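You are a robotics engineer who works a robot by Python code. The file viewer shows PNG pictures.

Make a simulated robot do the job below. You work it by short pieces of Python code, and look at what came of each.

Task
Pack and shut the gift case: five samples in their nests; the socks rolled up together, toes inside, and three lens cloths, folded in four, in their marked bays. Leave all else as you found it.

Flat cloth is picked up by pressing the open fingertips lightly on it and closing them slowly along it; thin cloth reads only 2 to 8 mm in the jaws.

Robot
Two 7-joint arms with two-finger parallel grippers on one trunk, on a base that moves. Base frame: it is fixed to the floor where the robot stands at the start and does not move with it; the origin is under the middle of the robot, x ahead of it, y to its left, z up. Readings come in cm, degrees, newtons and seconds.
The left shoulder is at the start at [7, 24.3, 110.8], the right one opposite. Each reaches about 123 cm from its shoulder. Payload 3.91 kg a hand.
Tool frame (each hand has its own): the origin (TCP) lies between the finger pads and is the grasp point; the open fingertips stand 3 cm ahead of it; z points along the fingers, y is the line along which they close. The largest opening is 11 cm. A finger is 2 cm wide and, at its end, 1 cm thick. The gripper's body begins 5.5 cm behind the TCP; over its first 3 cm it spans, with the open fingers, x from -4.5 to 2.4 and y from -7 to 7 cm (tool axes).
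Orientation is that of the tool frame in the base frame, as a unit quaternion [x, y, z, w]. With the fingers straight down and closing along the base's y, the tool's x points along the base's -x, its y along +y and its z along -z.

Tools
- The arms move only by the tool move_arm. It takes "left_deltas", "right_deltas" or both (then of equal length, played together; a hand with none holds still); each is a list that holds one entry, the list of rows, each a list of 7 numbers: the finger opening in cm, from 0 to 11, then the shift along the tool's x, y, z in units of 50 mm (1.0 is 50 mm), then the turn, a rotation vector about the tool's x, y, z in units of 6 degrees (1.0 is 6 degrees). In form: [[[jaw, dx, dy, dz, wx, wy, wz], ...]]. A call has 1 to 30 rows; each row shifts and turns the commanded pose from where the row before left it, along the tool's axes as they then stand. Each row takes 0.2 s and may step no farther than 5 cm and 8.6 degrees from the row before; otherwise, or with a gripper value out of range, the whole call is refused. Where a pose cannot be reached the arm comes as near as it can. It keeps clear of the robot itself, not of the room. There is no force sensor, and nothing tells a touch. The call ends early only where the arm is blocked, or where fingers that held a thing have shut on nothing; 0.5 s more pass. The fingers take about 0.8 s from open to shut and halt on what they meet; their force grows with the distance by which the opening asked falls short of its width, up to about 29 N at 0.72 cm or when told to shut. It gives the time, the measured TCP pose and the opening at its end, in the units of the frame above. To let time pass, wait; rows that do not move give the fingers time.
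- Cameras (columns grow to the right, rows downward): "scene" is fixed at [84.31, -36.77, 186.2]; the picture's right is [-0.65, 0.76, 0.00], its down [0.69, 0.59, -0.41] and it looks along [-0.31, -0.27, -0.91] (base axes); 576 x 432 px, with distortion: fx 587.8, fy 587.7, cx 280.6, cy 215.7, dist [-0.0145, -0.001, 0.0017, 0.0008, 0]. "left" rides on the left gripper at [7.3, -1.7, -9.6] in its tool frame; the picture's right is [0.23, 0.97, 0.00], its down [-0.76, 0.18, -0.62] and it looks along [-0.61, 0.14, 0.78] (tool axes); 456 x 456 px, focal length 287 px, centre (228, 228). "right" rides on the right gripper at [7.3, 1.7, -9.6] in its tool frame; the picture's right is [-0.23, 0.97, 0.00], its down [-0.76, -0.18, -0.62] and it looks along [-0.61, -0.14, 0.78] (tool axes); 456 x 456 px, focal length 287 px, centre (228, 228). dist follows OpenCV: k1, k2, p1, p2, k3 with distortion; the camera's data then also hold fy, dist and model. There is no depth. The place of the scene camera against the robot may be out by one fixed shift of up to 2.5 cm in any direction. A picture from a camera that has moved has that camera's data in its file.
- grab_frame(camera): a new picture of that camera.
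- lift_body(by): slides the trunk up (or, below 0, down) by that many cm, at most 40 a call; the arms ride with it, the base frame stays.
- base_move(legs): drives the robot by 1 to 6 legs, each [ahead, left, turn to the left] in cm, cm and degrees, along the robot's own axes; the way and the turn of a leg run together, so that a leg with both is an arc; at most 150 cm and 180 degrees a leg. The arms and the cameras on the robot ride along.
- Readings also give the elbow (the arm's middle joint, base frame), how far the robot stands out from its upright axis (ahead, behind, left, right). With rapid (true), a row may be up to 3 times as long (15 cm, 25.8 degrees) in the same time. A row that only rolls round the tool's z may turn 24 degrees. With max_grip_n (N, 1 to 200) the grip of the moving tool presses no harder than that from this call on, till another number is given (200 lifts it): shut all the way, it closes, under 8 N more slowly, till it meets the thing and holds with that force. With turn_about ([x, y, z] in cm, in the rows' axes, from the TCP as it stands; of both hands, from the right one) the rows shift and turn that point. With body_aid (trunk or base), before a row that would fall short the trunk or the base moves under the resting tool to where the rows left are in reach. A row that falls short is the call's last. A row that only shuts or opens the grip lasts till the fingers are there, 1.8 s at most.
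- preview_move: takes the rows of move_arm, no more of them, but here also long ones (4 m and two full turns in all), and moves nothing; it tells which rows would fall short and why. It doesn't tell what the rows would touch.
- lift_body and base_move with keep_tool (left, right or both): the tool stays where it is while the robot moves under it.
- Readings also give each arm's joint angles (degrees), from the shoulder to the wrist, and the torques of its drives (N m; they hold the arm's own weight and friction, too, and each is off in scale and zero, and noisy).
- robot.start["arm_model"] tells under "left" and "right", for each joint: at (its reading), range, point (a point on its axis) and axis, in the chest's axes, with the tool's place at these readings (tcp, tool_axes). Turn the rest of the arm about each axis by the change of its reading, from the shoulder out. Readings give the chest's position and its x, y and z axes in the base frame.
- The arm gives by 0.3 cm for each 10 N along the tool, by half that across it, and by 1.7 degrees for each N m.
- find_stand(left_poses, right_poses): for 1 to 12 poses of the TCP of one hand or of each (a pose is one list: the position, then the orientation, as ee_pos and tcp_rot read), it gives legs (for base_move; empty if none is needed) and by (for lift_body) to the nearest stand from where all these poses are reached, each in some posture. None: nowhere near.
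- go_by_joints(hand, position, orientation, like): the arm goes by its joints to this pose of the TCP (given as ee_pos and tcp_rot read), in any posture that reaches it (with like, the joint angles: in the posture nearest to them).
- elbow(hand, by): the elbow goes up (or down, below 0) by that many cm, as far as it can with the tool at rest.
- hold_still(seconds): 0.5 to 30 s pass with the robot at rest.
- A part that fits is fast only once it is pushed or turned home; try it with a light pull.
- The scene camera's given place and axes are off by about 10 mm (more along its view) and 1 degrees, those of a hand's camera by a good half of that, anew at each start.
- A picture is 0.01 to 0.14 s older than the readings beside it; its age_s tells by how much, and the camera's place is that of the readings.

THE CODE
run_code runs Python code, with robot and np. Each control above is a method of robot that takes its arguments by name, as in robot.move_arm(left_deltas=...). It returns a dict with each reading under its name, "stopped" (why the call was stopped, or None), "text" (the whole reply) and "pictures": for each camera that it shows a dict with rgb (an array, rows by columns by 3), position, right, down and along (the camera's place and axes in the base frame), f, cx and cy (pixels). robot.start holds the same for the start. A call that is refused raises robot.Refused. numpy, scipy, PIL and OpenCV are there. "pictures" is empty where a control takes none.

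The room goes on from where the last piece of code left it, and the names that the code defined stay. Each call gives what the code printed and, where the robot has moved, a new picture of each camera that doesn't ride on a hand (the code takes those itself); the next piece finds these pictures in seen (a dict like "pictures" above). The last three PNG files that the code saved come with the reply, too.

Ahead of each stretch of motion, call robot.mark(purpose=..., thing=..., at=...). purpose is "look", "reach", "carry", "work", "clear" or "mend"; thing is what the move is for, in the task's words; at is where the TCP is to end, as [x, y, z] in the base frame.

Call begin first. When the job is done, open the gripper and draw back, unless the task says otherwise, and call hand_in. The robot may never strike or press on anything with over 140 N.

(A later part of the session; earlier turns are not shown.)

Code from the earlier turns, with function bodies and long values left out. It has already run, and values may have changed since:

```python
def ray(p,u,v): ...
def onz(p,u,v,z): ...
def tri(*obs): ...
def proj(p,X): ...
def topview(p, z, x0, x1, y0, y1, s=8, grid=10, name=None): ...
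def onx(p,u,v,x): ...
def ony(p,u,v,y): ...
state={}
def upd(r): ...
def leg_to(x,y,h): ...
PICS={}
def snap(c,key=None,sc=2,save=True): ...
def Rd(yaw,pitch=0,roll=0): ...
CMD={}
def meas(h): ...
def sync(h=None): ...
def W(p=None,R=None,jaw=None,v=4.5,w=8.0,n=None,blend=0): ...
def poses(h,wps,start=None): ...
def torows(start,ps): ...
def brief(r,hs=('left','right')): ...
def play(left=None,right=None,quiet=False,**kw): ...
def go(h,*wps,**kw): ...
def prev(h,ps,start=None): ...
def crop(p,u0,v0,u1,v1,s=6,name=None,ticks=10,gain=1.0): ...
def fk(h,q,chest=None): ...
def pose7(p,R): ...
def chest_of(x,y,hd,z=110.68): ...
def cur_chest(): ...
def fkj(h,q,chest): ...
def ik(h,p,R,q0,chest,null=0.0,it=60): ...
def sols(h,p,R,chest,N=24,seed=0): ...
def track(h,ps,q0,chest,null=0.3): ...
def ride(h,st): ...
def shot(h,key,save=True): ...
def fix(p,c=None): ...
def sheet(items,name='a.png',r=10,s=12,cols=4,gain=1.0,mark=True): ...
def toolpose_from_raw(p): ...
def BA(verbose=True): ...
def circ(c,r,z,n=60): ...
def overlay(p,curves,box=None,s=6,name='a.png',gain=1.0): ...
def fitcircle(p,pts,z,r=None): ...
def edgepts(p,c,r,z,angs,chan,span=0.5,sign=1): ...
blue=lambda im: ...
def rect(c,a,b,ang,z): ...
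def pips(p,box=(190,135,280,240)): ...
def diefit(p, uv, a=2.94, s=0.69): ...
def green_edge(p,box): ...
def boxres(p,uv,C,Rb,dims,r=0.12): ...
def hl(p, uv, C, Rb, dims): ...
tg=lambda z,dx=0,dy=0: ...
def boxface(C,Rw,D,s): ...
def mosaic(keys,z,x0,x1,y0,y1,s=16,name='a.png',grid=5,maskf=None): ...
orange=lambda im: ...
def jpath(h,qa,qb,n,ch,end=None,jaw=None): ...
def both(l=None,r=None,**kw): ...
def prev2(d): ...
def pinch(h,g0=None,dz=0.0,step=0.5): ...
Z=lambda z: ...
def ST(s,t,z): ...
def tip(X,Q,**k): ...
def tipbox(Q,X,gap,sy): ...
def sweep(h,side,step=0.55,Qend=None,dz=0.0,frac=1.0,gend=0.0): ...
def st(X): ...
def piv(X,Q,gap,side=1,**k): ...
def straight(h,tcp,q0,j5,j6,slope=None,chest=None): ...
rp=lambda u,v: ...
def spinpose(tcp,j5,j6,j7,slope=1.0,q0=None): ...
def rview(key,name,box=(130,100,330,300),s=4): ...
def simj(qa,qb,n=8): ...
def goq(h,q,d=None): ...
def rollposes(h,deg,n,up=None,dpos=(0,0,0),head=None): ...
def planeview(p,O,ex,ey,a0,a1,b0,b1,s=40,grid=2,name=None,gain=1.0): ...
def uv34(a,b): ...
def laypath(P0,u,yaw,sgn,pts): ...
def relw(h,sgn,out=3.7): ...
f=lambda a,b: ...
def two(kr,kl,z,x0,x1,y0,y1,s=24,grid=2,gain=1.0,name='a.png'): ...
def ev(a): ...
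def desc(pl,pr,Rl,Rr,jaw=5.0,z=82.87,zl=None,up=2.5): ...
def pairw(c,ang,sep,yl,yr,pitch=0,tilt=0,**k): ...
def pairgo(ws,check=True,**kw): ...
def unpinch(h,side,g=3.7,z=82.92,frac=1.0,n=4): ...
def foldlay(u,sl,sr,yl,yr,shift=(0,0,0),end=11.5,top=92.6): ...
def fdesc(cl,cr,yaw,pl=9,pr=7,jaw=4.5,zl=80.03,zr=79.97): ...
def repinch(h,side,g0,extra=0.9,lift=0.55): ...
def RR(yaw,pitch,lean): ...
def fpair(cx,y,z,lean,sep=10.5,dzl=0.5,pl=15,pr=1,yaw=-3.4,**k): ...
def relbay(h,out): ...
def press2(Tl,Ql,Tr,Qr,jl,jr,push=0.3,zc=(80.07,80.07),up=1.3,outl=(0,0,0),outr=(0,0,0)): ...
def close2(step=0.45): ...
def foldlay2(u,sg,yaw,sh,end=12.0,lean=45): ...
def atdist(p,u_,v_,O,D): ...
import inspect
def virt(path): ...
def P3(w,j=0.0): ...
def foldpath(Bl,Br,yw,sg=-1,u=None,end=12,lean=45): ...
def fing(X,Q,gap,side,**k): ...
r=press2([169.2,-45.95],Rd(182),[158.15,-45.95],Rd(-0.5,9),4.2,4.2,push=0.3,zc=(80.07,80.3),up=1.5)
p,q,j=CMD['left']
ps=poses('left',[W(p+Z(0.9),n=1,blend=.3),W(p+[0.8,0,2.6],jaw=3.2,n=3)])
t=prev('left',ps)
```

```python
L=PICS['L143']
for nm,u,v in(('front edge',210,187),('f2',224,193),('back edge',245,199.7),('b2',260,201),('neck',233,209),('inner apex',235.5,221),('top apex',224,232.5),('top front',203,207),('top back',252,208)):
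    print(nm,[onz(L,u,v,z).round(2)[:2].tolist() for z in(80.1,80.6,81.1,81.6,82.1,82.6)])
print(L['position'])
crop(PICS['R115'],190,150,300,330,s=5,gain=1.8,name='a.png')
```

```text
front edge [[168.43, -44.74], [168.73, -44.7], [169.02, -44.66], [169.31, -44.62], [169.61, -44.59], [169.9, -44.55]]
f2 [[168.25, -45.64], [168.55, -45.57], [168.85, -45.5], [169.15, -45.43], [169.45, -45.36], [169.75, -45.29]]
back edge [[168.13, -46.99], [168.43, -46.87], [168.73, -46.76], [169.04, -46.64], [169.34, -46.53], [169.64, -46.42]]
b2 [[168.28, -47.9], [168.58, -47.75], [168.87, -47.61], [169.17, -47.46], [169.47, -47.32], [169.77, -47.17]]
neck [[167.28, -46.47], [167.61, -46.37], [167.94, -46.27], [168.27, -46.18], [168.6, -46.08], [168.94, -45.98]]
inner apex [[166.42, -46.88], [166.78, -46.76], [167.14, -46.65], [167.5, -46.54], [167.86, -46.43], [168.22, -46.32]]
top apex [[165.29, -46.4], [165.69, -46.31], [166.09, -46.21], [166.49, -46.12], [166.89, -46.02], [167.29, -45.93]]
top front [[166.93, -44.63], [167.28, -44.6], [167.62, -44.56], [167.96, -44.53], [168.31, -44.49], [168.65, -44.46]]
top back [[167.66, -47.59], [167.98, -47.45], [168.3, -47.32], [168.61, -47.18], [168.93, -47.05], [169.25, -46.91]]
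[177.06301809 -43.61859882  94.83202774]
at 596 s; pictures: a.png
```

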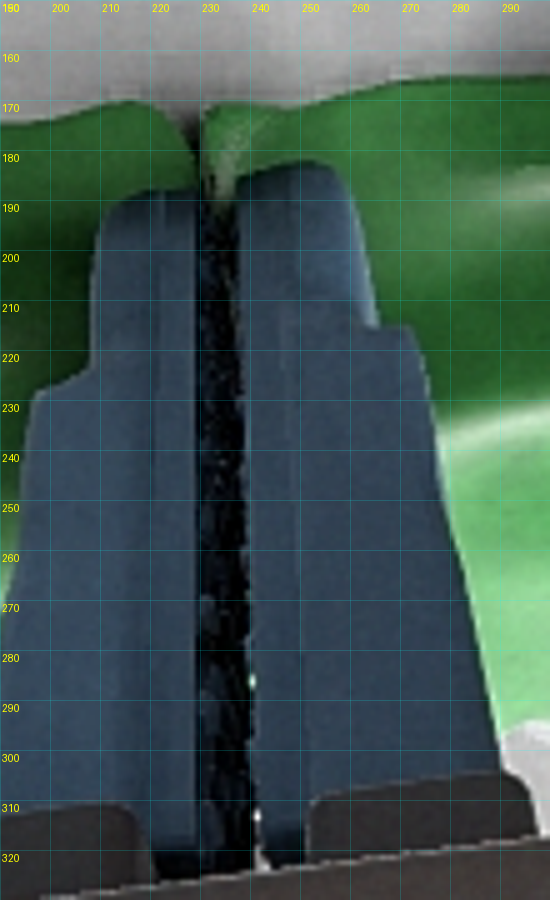

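```python
robot.mark(purpose='mend',thing='green lens cloth',at=[167.5,-46.05,83.4])
el=meas('left')[0]-CMD['left'][0]
Ql=Rd(180);T=np.array([167.5,-46.05,80.36])-el
ps=poses('left',[tip(T+[0.5,0,1.6],Ql,jaw=3.0,n=1,blend=.5),tip(T,Ql,jaw=3.0,n=2)])
t=prev('left',ps);print(t)
if 'short' not in t:
    play(left=ps)
    p,q,j=CMD['left'];n=4
    play(left=[(p+Z(0.012*(k%2)),q,j+(1.3-j)*k/n) for k in range(1,n+1)]+[(p+Z(0.012),q,0.0),(p,q,0.0),(p,q,0.0)])
    shot('left','L144');shot('right','R116',False)
```

```text
every row is in reach
t=597.5 left: pos [167.43 -46.07  83.34] err [-0.05  0.02 -0.1 ] rot err [0.  0.1 0.2] gap 2.85 elbow [209.3, -43.1, 130.4] q [88.2, 31.6, -125.0, 113.0, 72.0, -58.1, 2.4]
t=604.7 left: pos [167.44 -46.05  83.4 ] err [-0.04  0.04 -0.04] rot err [0.1 0.1 0.2] gap 0.35 elbow [209.4, -43.1, 130.4] q [88.2, 31.7, -124.9, 113.0, 72.0, -58.2, 2.3]
at 605 s; pictures: scene, left.png
```

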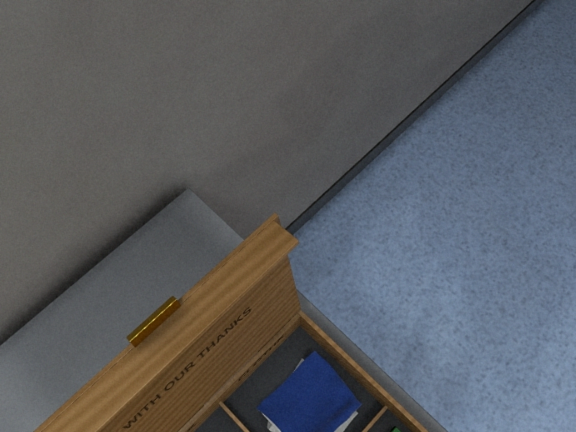

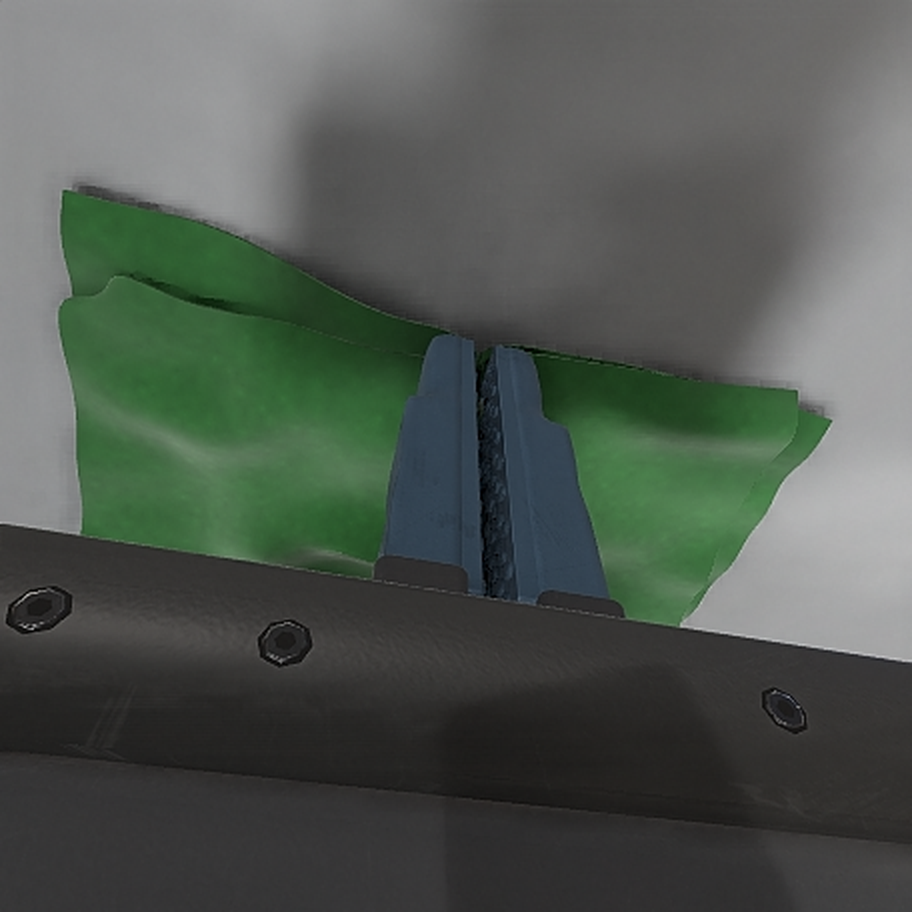

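```python
robot.mark(purpose='work',thing='green lens cloth',at=[167.5,-46,88])
kw=dict(sep=9.3,dzl=0.1,pl=3,pr=9)
r=pairgo([fpair(162.8,-46.0,82,0,yaw=-0.5,v=1.5,blend=.5,**kw),fpair(162.8,-46.0,85.2,0,yaw=-0.5,v=2.0,**kw)])
if r is not None:
    shot('left','L145');shot('right','R117')
```

```text
t=606.5 left: pos [167.58 -45.93  88.33] err [-0.03  0.11  0.03] rot err [0.1 0.  0.2] gap 0.35 elbow [212.0, -42.0, 132.8] q [91.1, 34.9, -122.7, 116.9, 74.6, -58.2, 0.5]
t=606.5 right: pos [157.74 -45.93  88.31] err [0.06 0.03 0.15] rot err [-0.3  0.1 -0.2] gap 0.23 elbow [109.5, -32.9, 125.1] q [80.8, 32.5, -109.6, 113.1, 73.8, -62.1, -10.8]
at 607 s; pictures: scene, left.png, right.png
```

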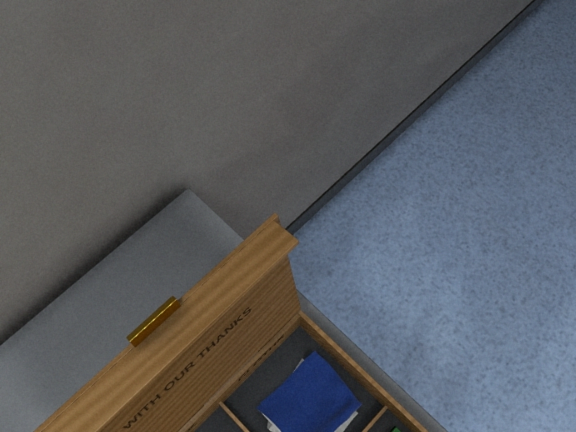

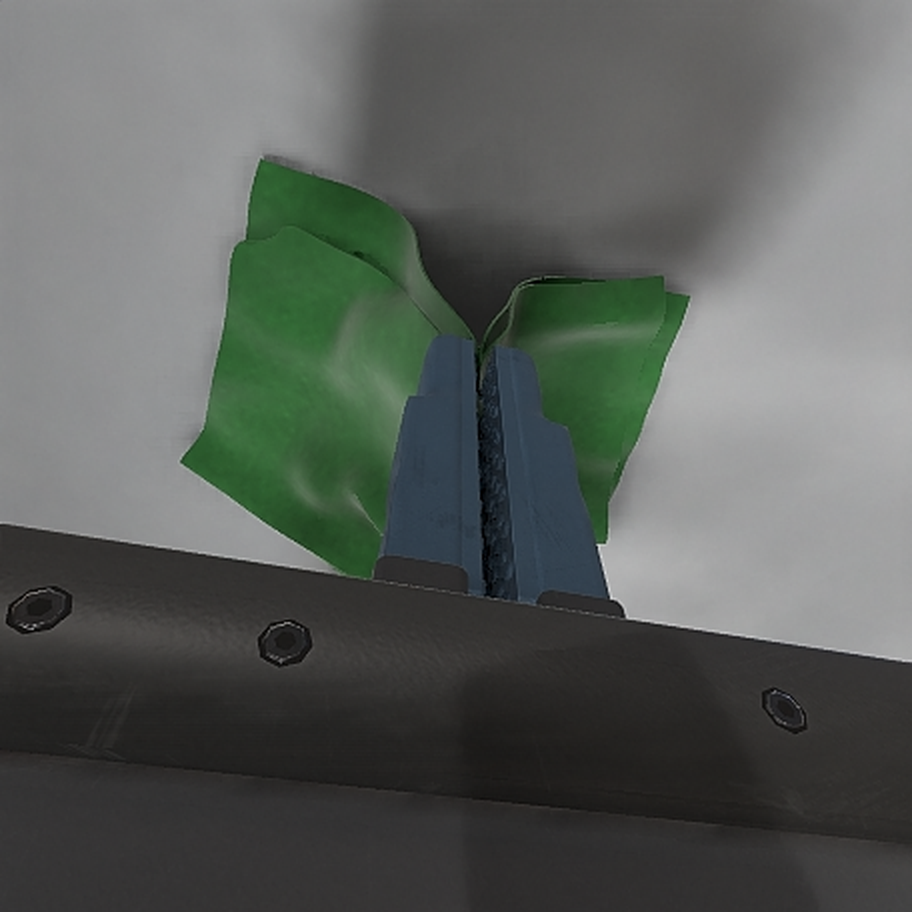

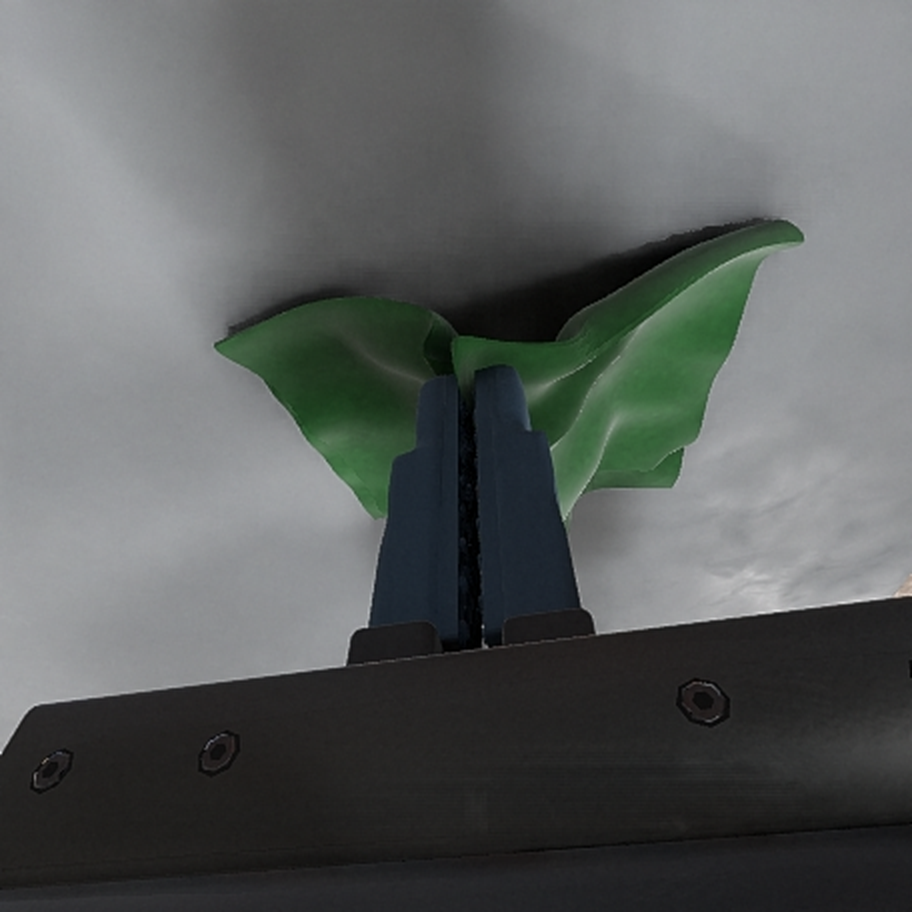

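```python
robot.mark(purpose='carry',thing='green lens cloth',at=[162.5,-45.6,104.4])
kw=dict(sep=9.3,dzl=0.1,pl=4,pr=9)
r=pairgo([fpair(162.8,-46.0,93,3,yaw=-1.0,v=2.6,blend=3,**kw),fpair(162.5,-46.5,101.5,18,yaw=-3.6,v=3.0,**kw)])
if r is not None:
    shot('left','L146');shot('right','R118')
print(state['robot x, y, heading'],state['chest position'],state['stands out'])
```

```text
t=609.1 left: pos [167.34 -45.72 104.48] err [-0.06  0.16  0.03] rot err [0.  0.2 0.3] gap 0.35 elbow [215.1, -39.6, 142.8] q [103.9, 38.5, -119.7, 130.4, 64.2, -65.2, 9.3]
t=609.1 right: pos [157.46 -45.16 104.45] err [0.01 0.1  0.13] rot err [-0.  -0.1  0.3] gap 0.21 elbow [106.5, -31.6, 133.7] q [90.8, 36.4, -105.0, 127.7, 62.0, -69.8, 4.5]
[164.87, 15.72, -95.4] [164.56, 14.6, 133.89] [65.0, 27.0, 65.0, 62.0]
at 610 s; pictures: scene, left.png, right.png
```

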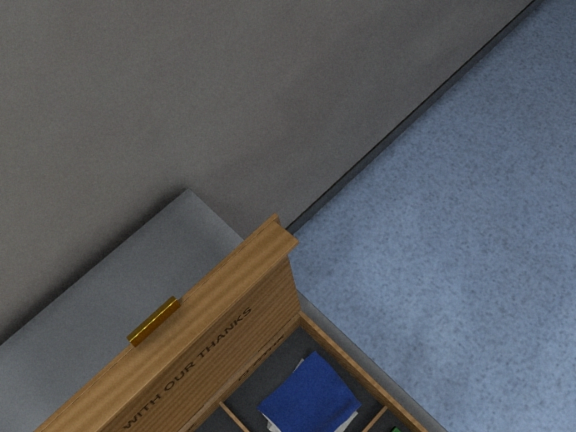

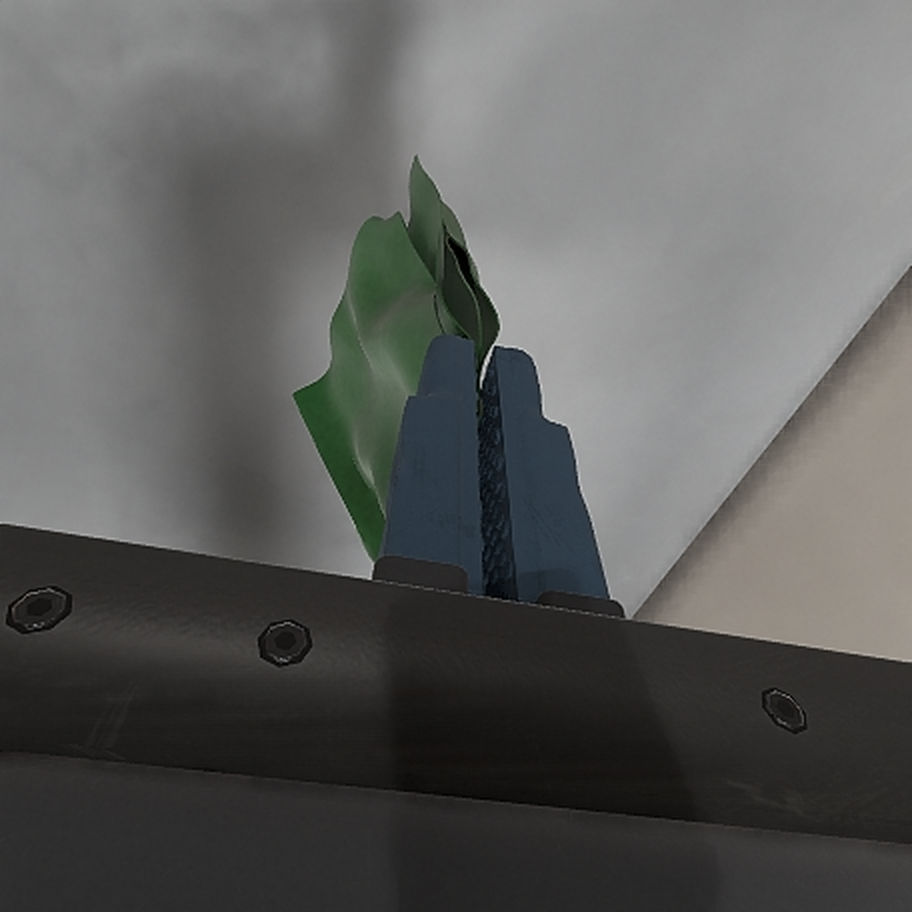

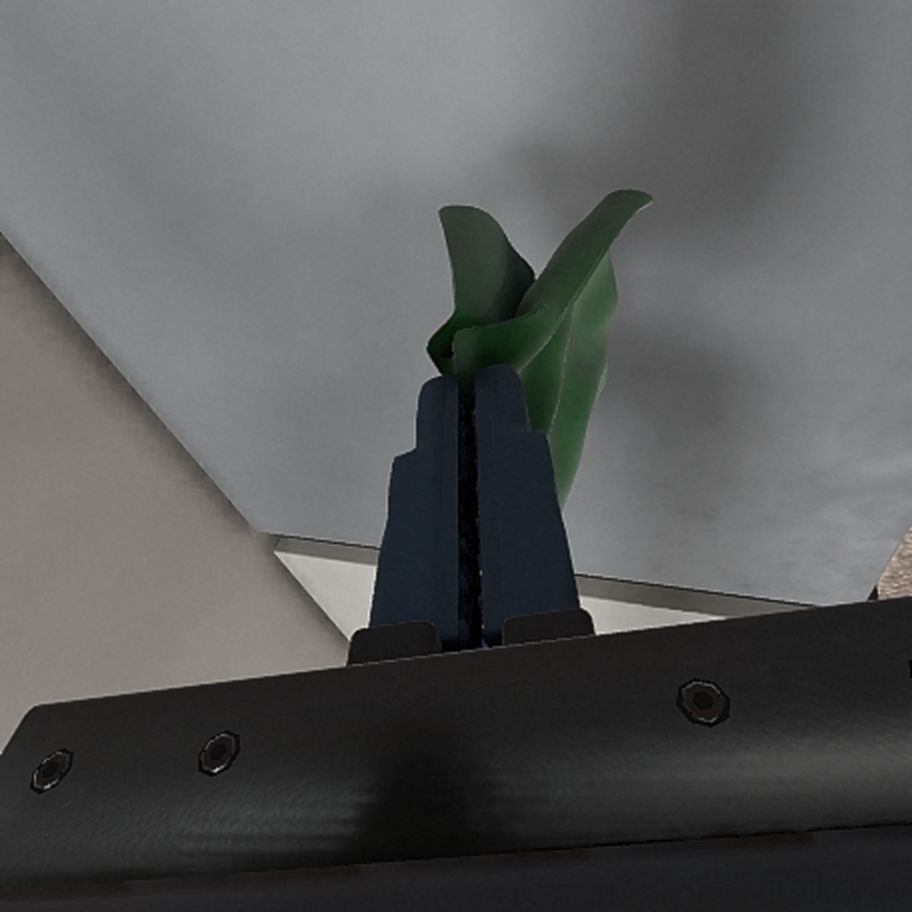

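```python
R=PICS['R118'];L=PICS['L146']
print('splayed corner',tri((R,653/2,199/2),(L,294/2,393/2)))
print('back fold corner',[onz(R,440/2,210/2,z).round(1).tolist() for z in(90,91,92)])
print('left inner corner',[onz(L,416/2,155/2,z).round(1).tolist() for z in(90,91,92)])
print('left outer corner',[onz(L,375/2,216/2,z).round(1).tolist() for z in(90,91,92)])
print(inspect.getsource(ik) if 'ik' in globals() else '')
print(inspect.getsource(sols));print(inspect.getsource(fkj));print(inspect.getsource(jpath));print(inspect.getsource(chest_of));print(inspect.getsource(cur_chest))
S=seen['scene'];topview(S,83,56,84,-56,-28,s=28,grid=2,name='a.png')
```

```text
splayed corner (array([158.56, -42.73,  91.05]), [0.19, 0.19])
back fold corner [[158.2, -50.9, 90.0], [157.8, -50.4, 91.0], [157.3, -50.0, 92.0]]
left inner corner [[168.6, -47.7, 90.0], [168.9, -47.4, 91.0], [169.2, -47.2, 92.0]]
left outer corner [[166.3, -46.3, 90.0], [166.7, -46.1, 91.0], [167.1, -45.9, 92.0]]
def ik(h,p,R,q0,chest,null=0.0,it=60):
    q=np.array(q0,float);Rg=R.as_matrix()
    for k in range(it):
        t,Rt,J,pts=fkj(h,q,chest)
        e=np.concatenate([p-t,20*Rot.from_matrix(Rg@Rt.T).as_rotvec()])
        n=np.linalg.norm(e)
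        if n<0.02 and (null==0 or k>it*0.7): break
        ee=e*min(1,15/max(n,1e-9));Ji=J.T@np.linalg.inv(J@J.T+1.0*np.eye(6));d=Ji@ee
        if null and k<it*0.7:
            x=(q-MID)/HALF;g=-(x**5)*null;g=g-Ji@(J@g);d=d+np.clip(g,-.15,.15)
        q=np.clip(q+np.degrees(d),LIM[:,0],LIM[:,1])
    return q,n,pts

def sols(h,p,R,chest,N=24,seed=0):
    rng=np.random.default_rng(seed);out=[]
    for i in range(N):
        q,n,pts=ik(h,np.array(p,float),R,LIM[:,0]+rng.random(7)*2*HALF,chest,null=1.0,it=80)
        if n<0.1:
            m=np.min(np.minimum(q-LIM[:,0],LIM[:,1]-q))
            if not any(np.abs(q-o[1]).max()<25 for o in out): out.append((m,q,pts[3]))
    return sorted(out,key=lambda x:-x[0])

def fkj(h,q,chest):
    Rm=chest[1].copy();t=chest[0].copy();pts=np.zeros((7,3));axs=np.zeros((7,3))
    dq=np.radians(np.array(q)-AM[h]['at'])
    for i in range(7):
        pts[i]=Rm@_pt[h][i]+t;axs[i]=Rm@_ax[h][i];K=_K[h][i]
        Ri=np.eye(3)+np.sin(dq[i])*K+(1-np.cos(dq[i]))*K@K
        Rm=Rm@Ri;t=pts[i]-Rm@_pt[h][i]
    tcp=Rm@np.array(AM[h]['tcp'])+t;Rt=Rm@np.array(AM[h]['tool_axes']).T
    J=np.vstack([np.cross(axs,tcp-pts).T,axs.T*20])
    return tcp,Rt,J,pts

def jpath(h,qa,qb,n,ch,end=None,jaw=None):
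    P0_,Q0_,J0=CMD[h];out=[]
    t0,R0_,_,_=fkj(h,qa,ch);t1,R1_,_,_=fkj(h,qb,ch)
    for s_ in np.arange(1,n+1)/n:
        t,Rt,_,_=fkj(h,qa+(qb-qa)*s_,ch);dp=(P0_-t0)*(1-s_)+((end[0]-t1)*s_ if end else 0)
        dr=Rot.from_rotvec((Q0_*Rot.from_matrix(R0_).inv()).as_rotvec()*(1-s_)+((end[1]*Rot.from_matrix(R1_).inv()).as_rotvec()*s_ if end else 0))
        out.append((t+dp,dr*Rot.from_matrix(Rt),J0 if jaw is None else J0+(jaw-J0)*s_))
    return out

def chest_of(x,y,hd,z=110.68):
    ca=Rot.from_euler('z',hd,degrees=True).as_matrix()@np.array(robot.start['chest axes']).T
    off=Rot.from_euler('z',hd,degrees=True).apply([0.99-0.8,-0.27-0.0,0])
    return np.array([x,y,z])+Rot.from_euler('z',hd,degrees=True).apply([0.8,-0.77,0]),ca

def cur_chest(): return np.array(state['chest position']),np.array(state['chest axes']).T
at 610 s; pictures: a.png
```

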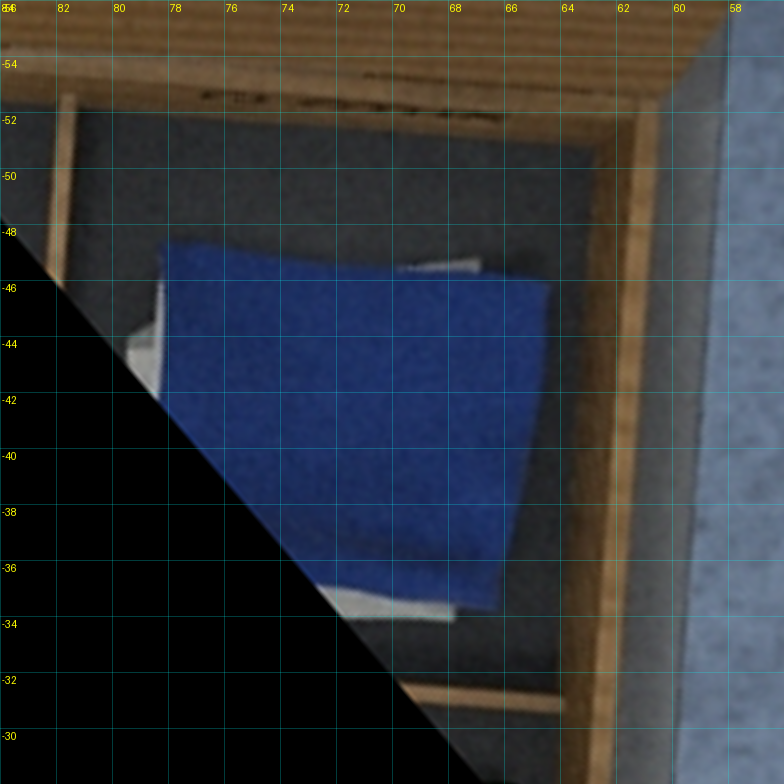

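```python
robot.mark(purpose='carry',thing='green lens cloth',at=[104,-41.5,104.4])
leg=leg_to(106,19.8,-95);print(leg)
r=upd(robot.base_move(legs=[leg]));print(r['stopped'],state['robot x, y, heading'])
sync()
for h in('left','right'): print(h,meas(h)[0],state[h+'_finger_gap'],state[h+'_elbow'])
shot('left','L147');shot('right','R119')
```

```text
[1.2723342337226764, -58.99761528499841, 0.4000000000000057]
None [104.89, 19.78, -95.0]
left [108.23 -41.5  104.43] 0.35 [155.8, -35.2, 142.8]
right [ 98.33 -41.   104.46] 0.21 [47.2, -27.6, 133.7]
at 614 s; pictures: scene, left.png, right.png
```

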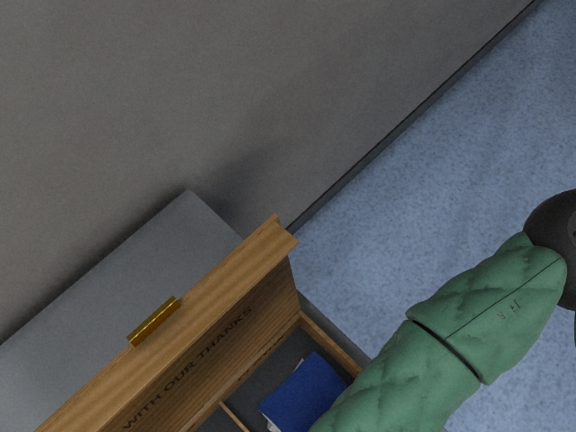

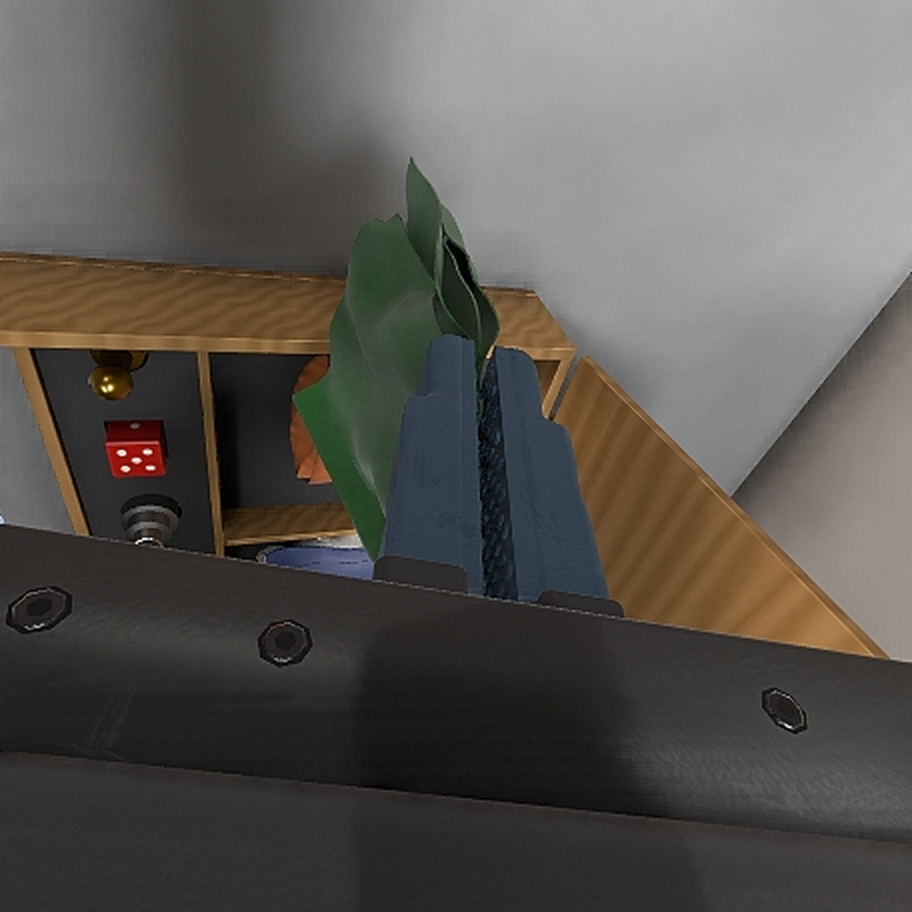

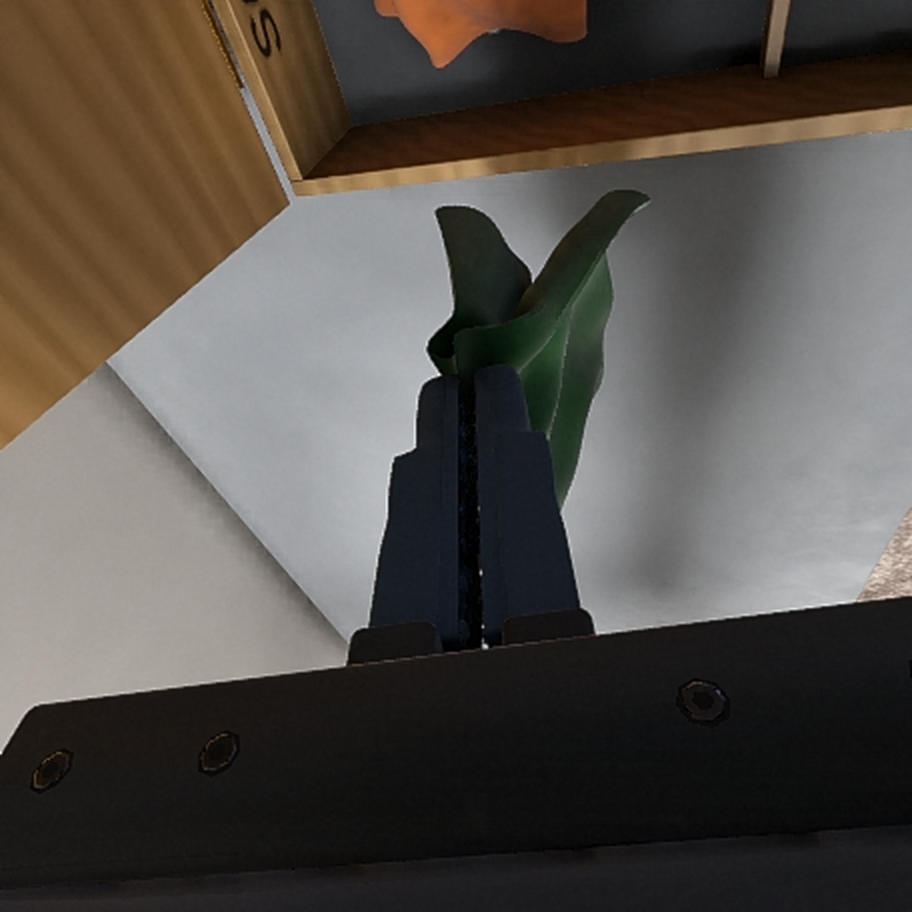

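```python
robot.mark(purpose='carry',thing='green lens cloth',at=[70.7,-37,87.5])
kw=dict(sep=9.3,dzl=0.1,pl=4,pr=9)
ws=[fpair(71.5,-43.5,101.2,20,v=3.8,blend=3,**kw),fpair(70.3,-45.5,96.2,25,v=2.5,blend=2,**kw),fpair(70.1,-50.3,94.5,32,v=2.2,**kw)]
rest=[fpair(70.3,-46.5,93.4,30,v=2.0,blend=2,**kw),fpair(70.5,-40.5,90.0,26,v=2.0,blend=2,**kw),fpair(70.7,-37.5,84.7,22,v=1.8,**kw)]
print(prev2(both([w[0] for w in ws+rest],[w[1] for w in ws+rest])))
r=pairgo(ws)
if r is not None:
    shot('left','L148');shot('right','R120')
```

```text
every row is in reach
t=618.2 left: pos [ 74.94 -49.22  97.  ] err [-0.1  -0.21 -0.14] rot err [ 0.2  0.3 -0. ] gap 0.35 elbow [121.8, -42.8, 136.5] q [94.5, 1.3, -116.8, 98.0, 55.3, -67.5, 21.6]
t=618.2 right: pos [ 64.93 -48.48  96.91] err [-0.15 -0.05 -0.1 ] rot err [ 0.1 -0.2  0.1] gap 0.21 elbow [29.9, -4.3, 131.2] q [86.8, 67.4, -110.6, 119.5, 49.1, -45.6, -24.5]
at 619 s; pictures: scene, left.png, right.png
```

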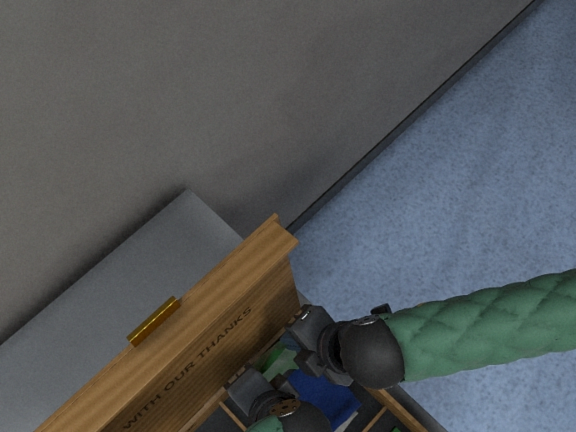

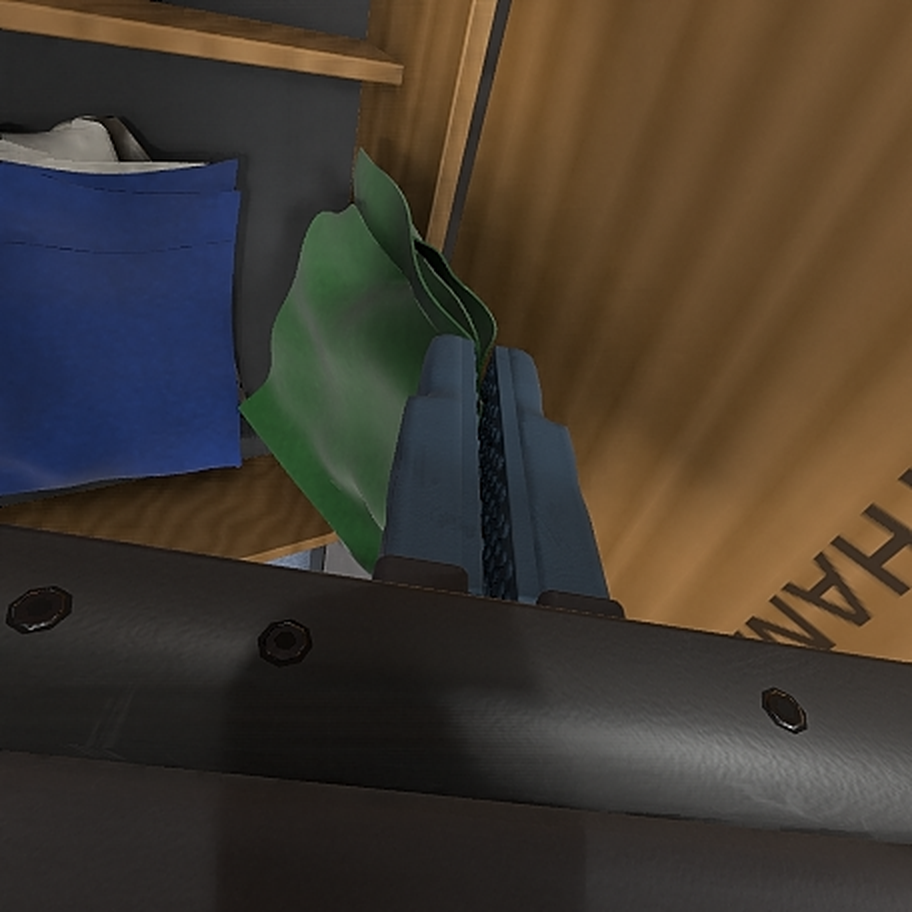

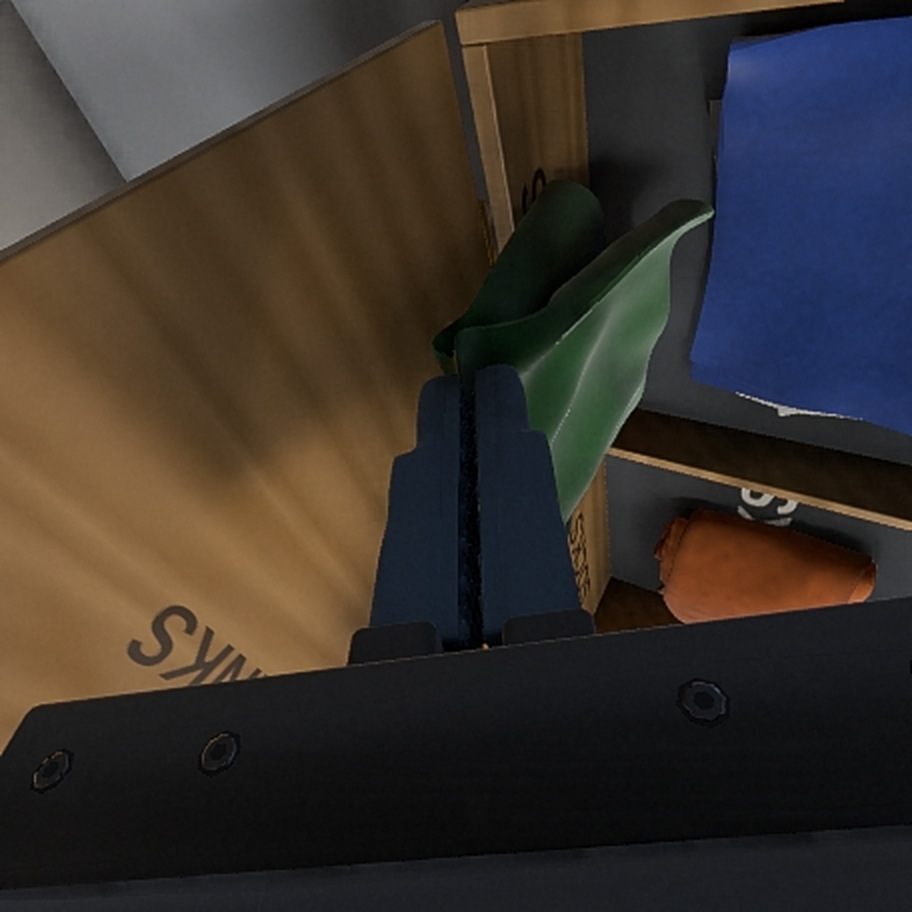

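```python
R=PICS['R120'];L=PICS['L148']
print('splayed corner',tri((R,714/2,213/2),(L,240/2,408/2)))
print('blue back right corner',tri((R,731/2,44/2),(L,241/2,466/2)))
print('blue back left corner',tri((R,692/2,369/2),(L,238/2,159/2)))
print('left inner corner',[onz(L,361/2,148/2,z).round(1).tolist() for z in(83,84,85)])
print('left outer corner',[onz(L,318/2,213/2,z).round(1).tolist() for z in(83,84,85)])
```

```text
splayed corner (array([ 66.05, -47.17,  83.85]), [0.08, 0.08])
blue back right corner (array([ 61.62, -47.12,  82.94]), [0.07, 0.07])
blue back left corner (array([ 75.14, -48.54,  81.15]), [0.12, 0.12])
left inner corner [[76.2, -52.5, 83.0], [76.5, -52.1, 84.0], [76.8, -51.6, 85.0]]
left outer corner [[73.9, -51.0, 83.0], [74.3, -50.6, 84.0], [74.8, -50.2, 85.0]]
at 619 s; pictures: none, as the robot has not moved
```

```python
rest=[fpair(69.9,-49.6,93.0,31,v=1.5,blend=1,**kw),fpair(69.9,-45.5,92.6,29,v=1.8,blend=2,**kw),fpair(70.1,-40.2,89.7,26,v=2.0,blend=2,**kw),fpair(70.3,-37.3,84.5,22,v=1.8,**kw)]
r=pairgo(rest)
if r is not None:
    shot('left','L149');shot('right','R121')
```

```text
t=621.8 left: pos [ 75.15 -36.62  87.22] err [-0.07 -0.15 -0.15] rot err [-0.2  0.  -0.2] gap 0.35 elbow [119.4, -42.3, 129.2] q [86.8, -1.4, -119.3, 102.8, 54.7, -67.9, 29.4]
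t=621.8 right: pos [ 65.1  -35.94  87.2 ] err [-0.16 -0.05 -0.05] rot err [-0.1 -0.2  0.1] gap 0.21 elbow [28.7, 0.0, 128.6] q [79.1, 71.4, -115.1, 125.1, 45.2, -46.0, -21.5]
at 622 s; pictures: scene, left.png, right.png
```

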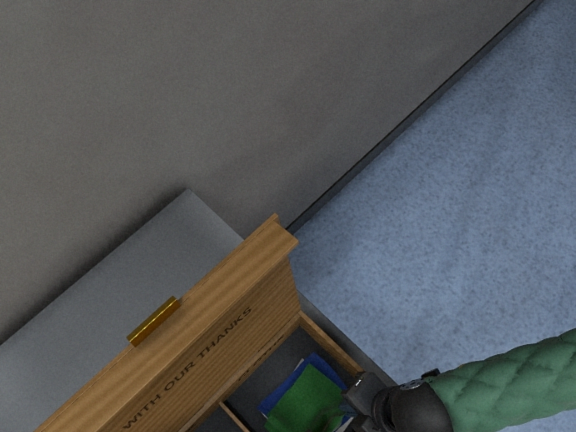

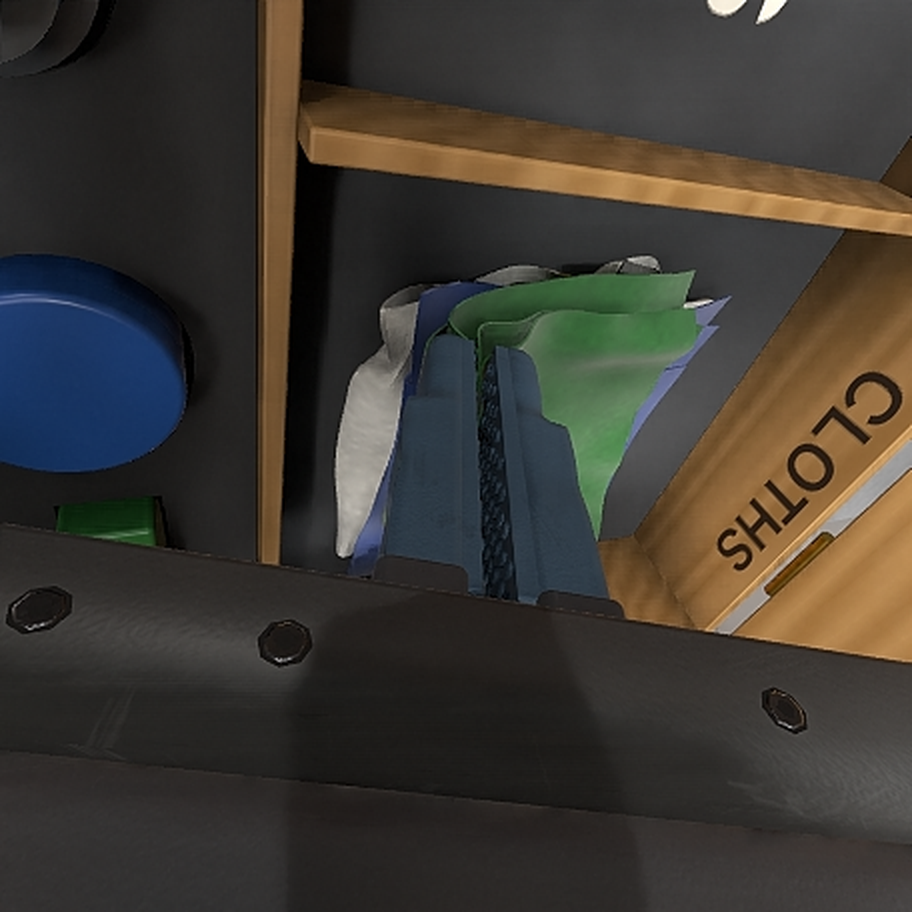

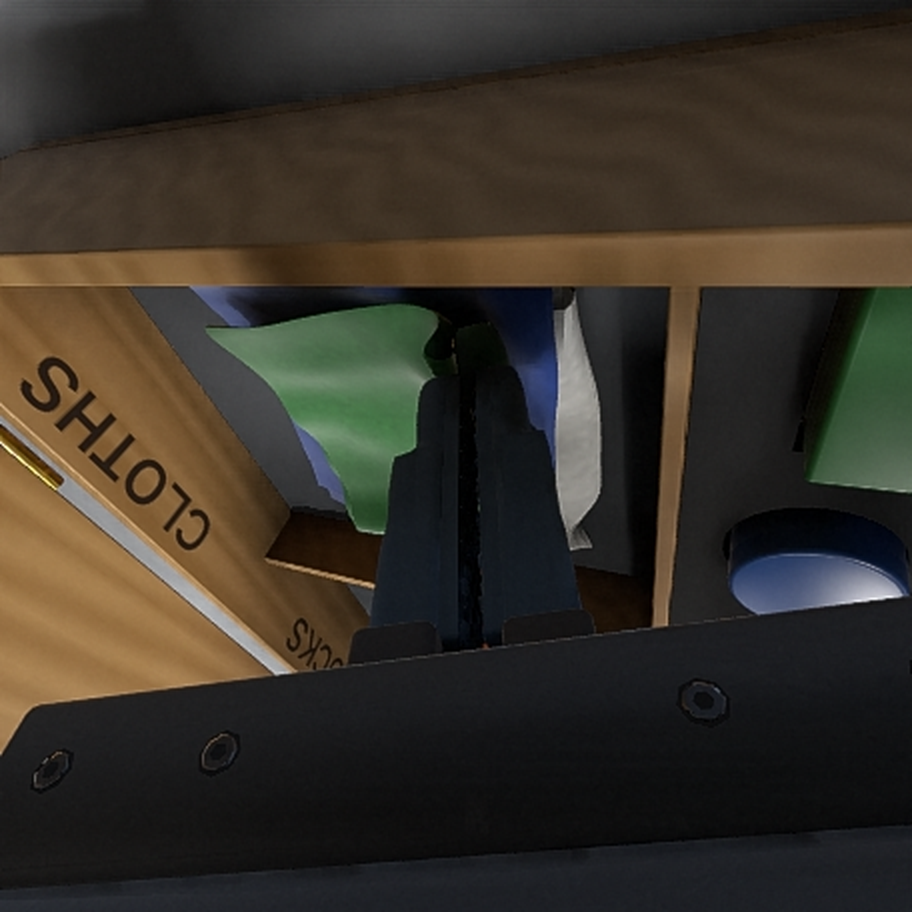

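```python
robot.mark(purpose='clear',thing='green lens cloth',at=[62,-35,99])
wl=relbay('left',1.7);wr=relbay('right',-2.2)
wl+=[tip([79.5,-38,95.5],RR(176.6,2,12),v=4.0)]
wr+=[tip([62.0,-37,95.5],RR(-3.4,4,12),v=4.0)]
d=both(wl,wr);t=prev2(d);print(t)
if 'short' not in t:
    play(**d)
    shot('left','L150');shot('right','R122')
```

```text
every row is in reach
t=624.6 left: pos [ 79.74 -37.54  98.28] err [ 0.1  -0.16 -0.15] rot err [0.1 0.2 0.1] gap 2.65 elbow [126.4, -43.2, 136.3] q [94.1, 6.3, -112.2, 108.9, 73.3, -69.6, 18.8]
t=624.6 right: pos [ 61.79 -36.4   98.38] err [-0.04 -0.03 -0.05] rot err [-0.1 -0.   0. ] gap 2.6 elbow [27.8, 2.4, 133.2] q [92.8, 74.8, -114.0, 127.3, 68.9, -62.3, -34.7]
at 625 s; pictures: scene, left.png, right.png
```

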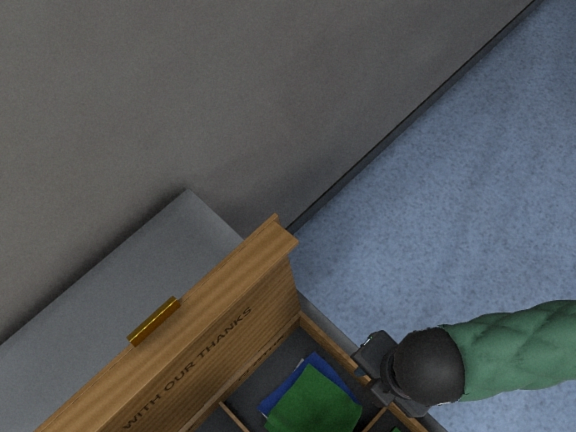

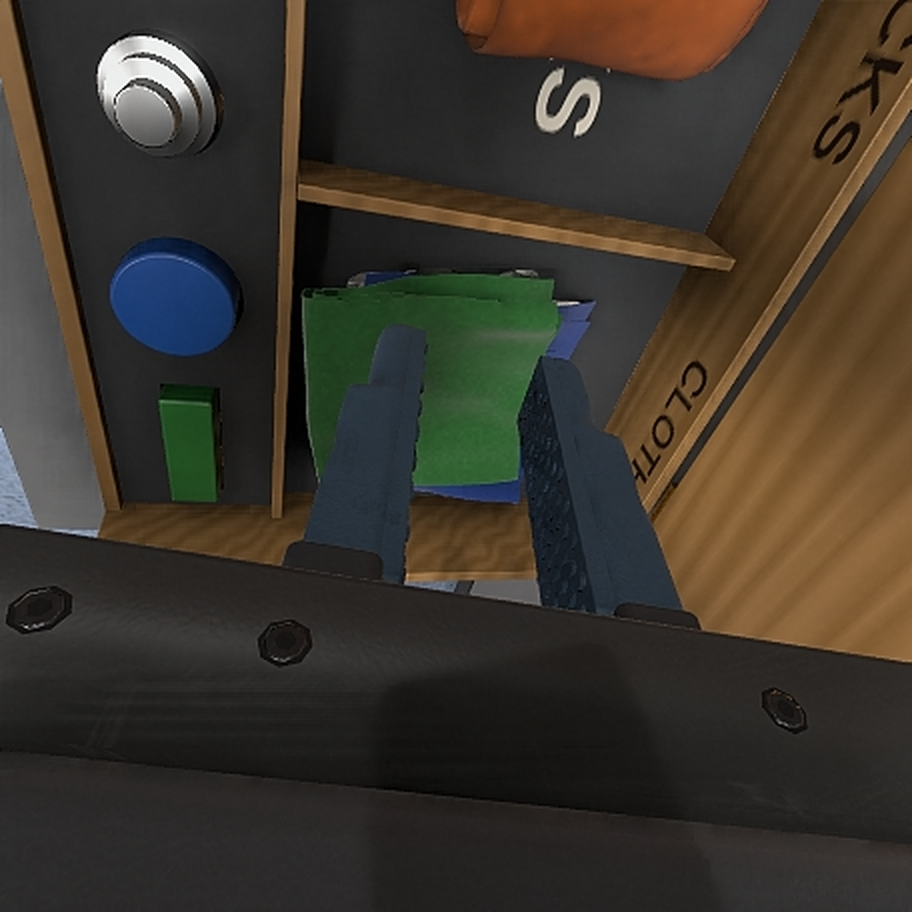

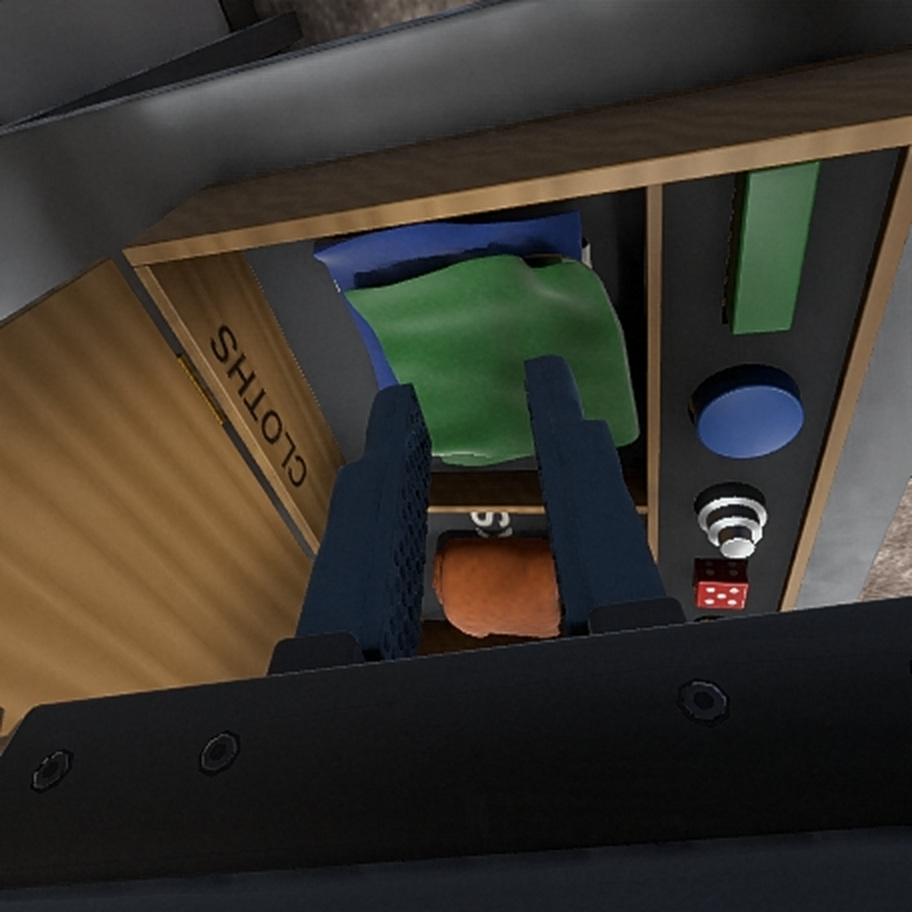

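```python
R=PICS['R122'];L=PICS['L150']
print('front-left',tri((R,637/2,441/2),(L,303/2,291/2)))
print('back-right',tri((R,346/2,292/2),(L,519/2,484/2)))
print('divider top inner', onz(R,647/2,300/2,82.9),onz(R,647/2,450/2,82.9),onz(L,296/2,280/2,82.9))
a=crop(R,150,95,330,245,s=6,gain=1.5);b=crop(L,140,120,320,270,s=6,gain=1.5)
a.save('a.png');b.save('b.png')
topview(seen['scene'],83.5,58,84,-54,-28,s=30,grid=2,name='c.png')
```

```text
front-left (array([ 75.45, -33.87,  82.98]), [0.02, 0.02])
back-right (array([ 64.05, -46.39,  83.49]), [0.19, 0.19])
divider top inner [ 67.15461298 -32.81633347  82.9       ] [ 76.24099944 -33.3839924   82.9       ] [ 75.88995085 -33.60504413  82.9       ]
at 625 s; pictures: a.png, b.png, c.png
```

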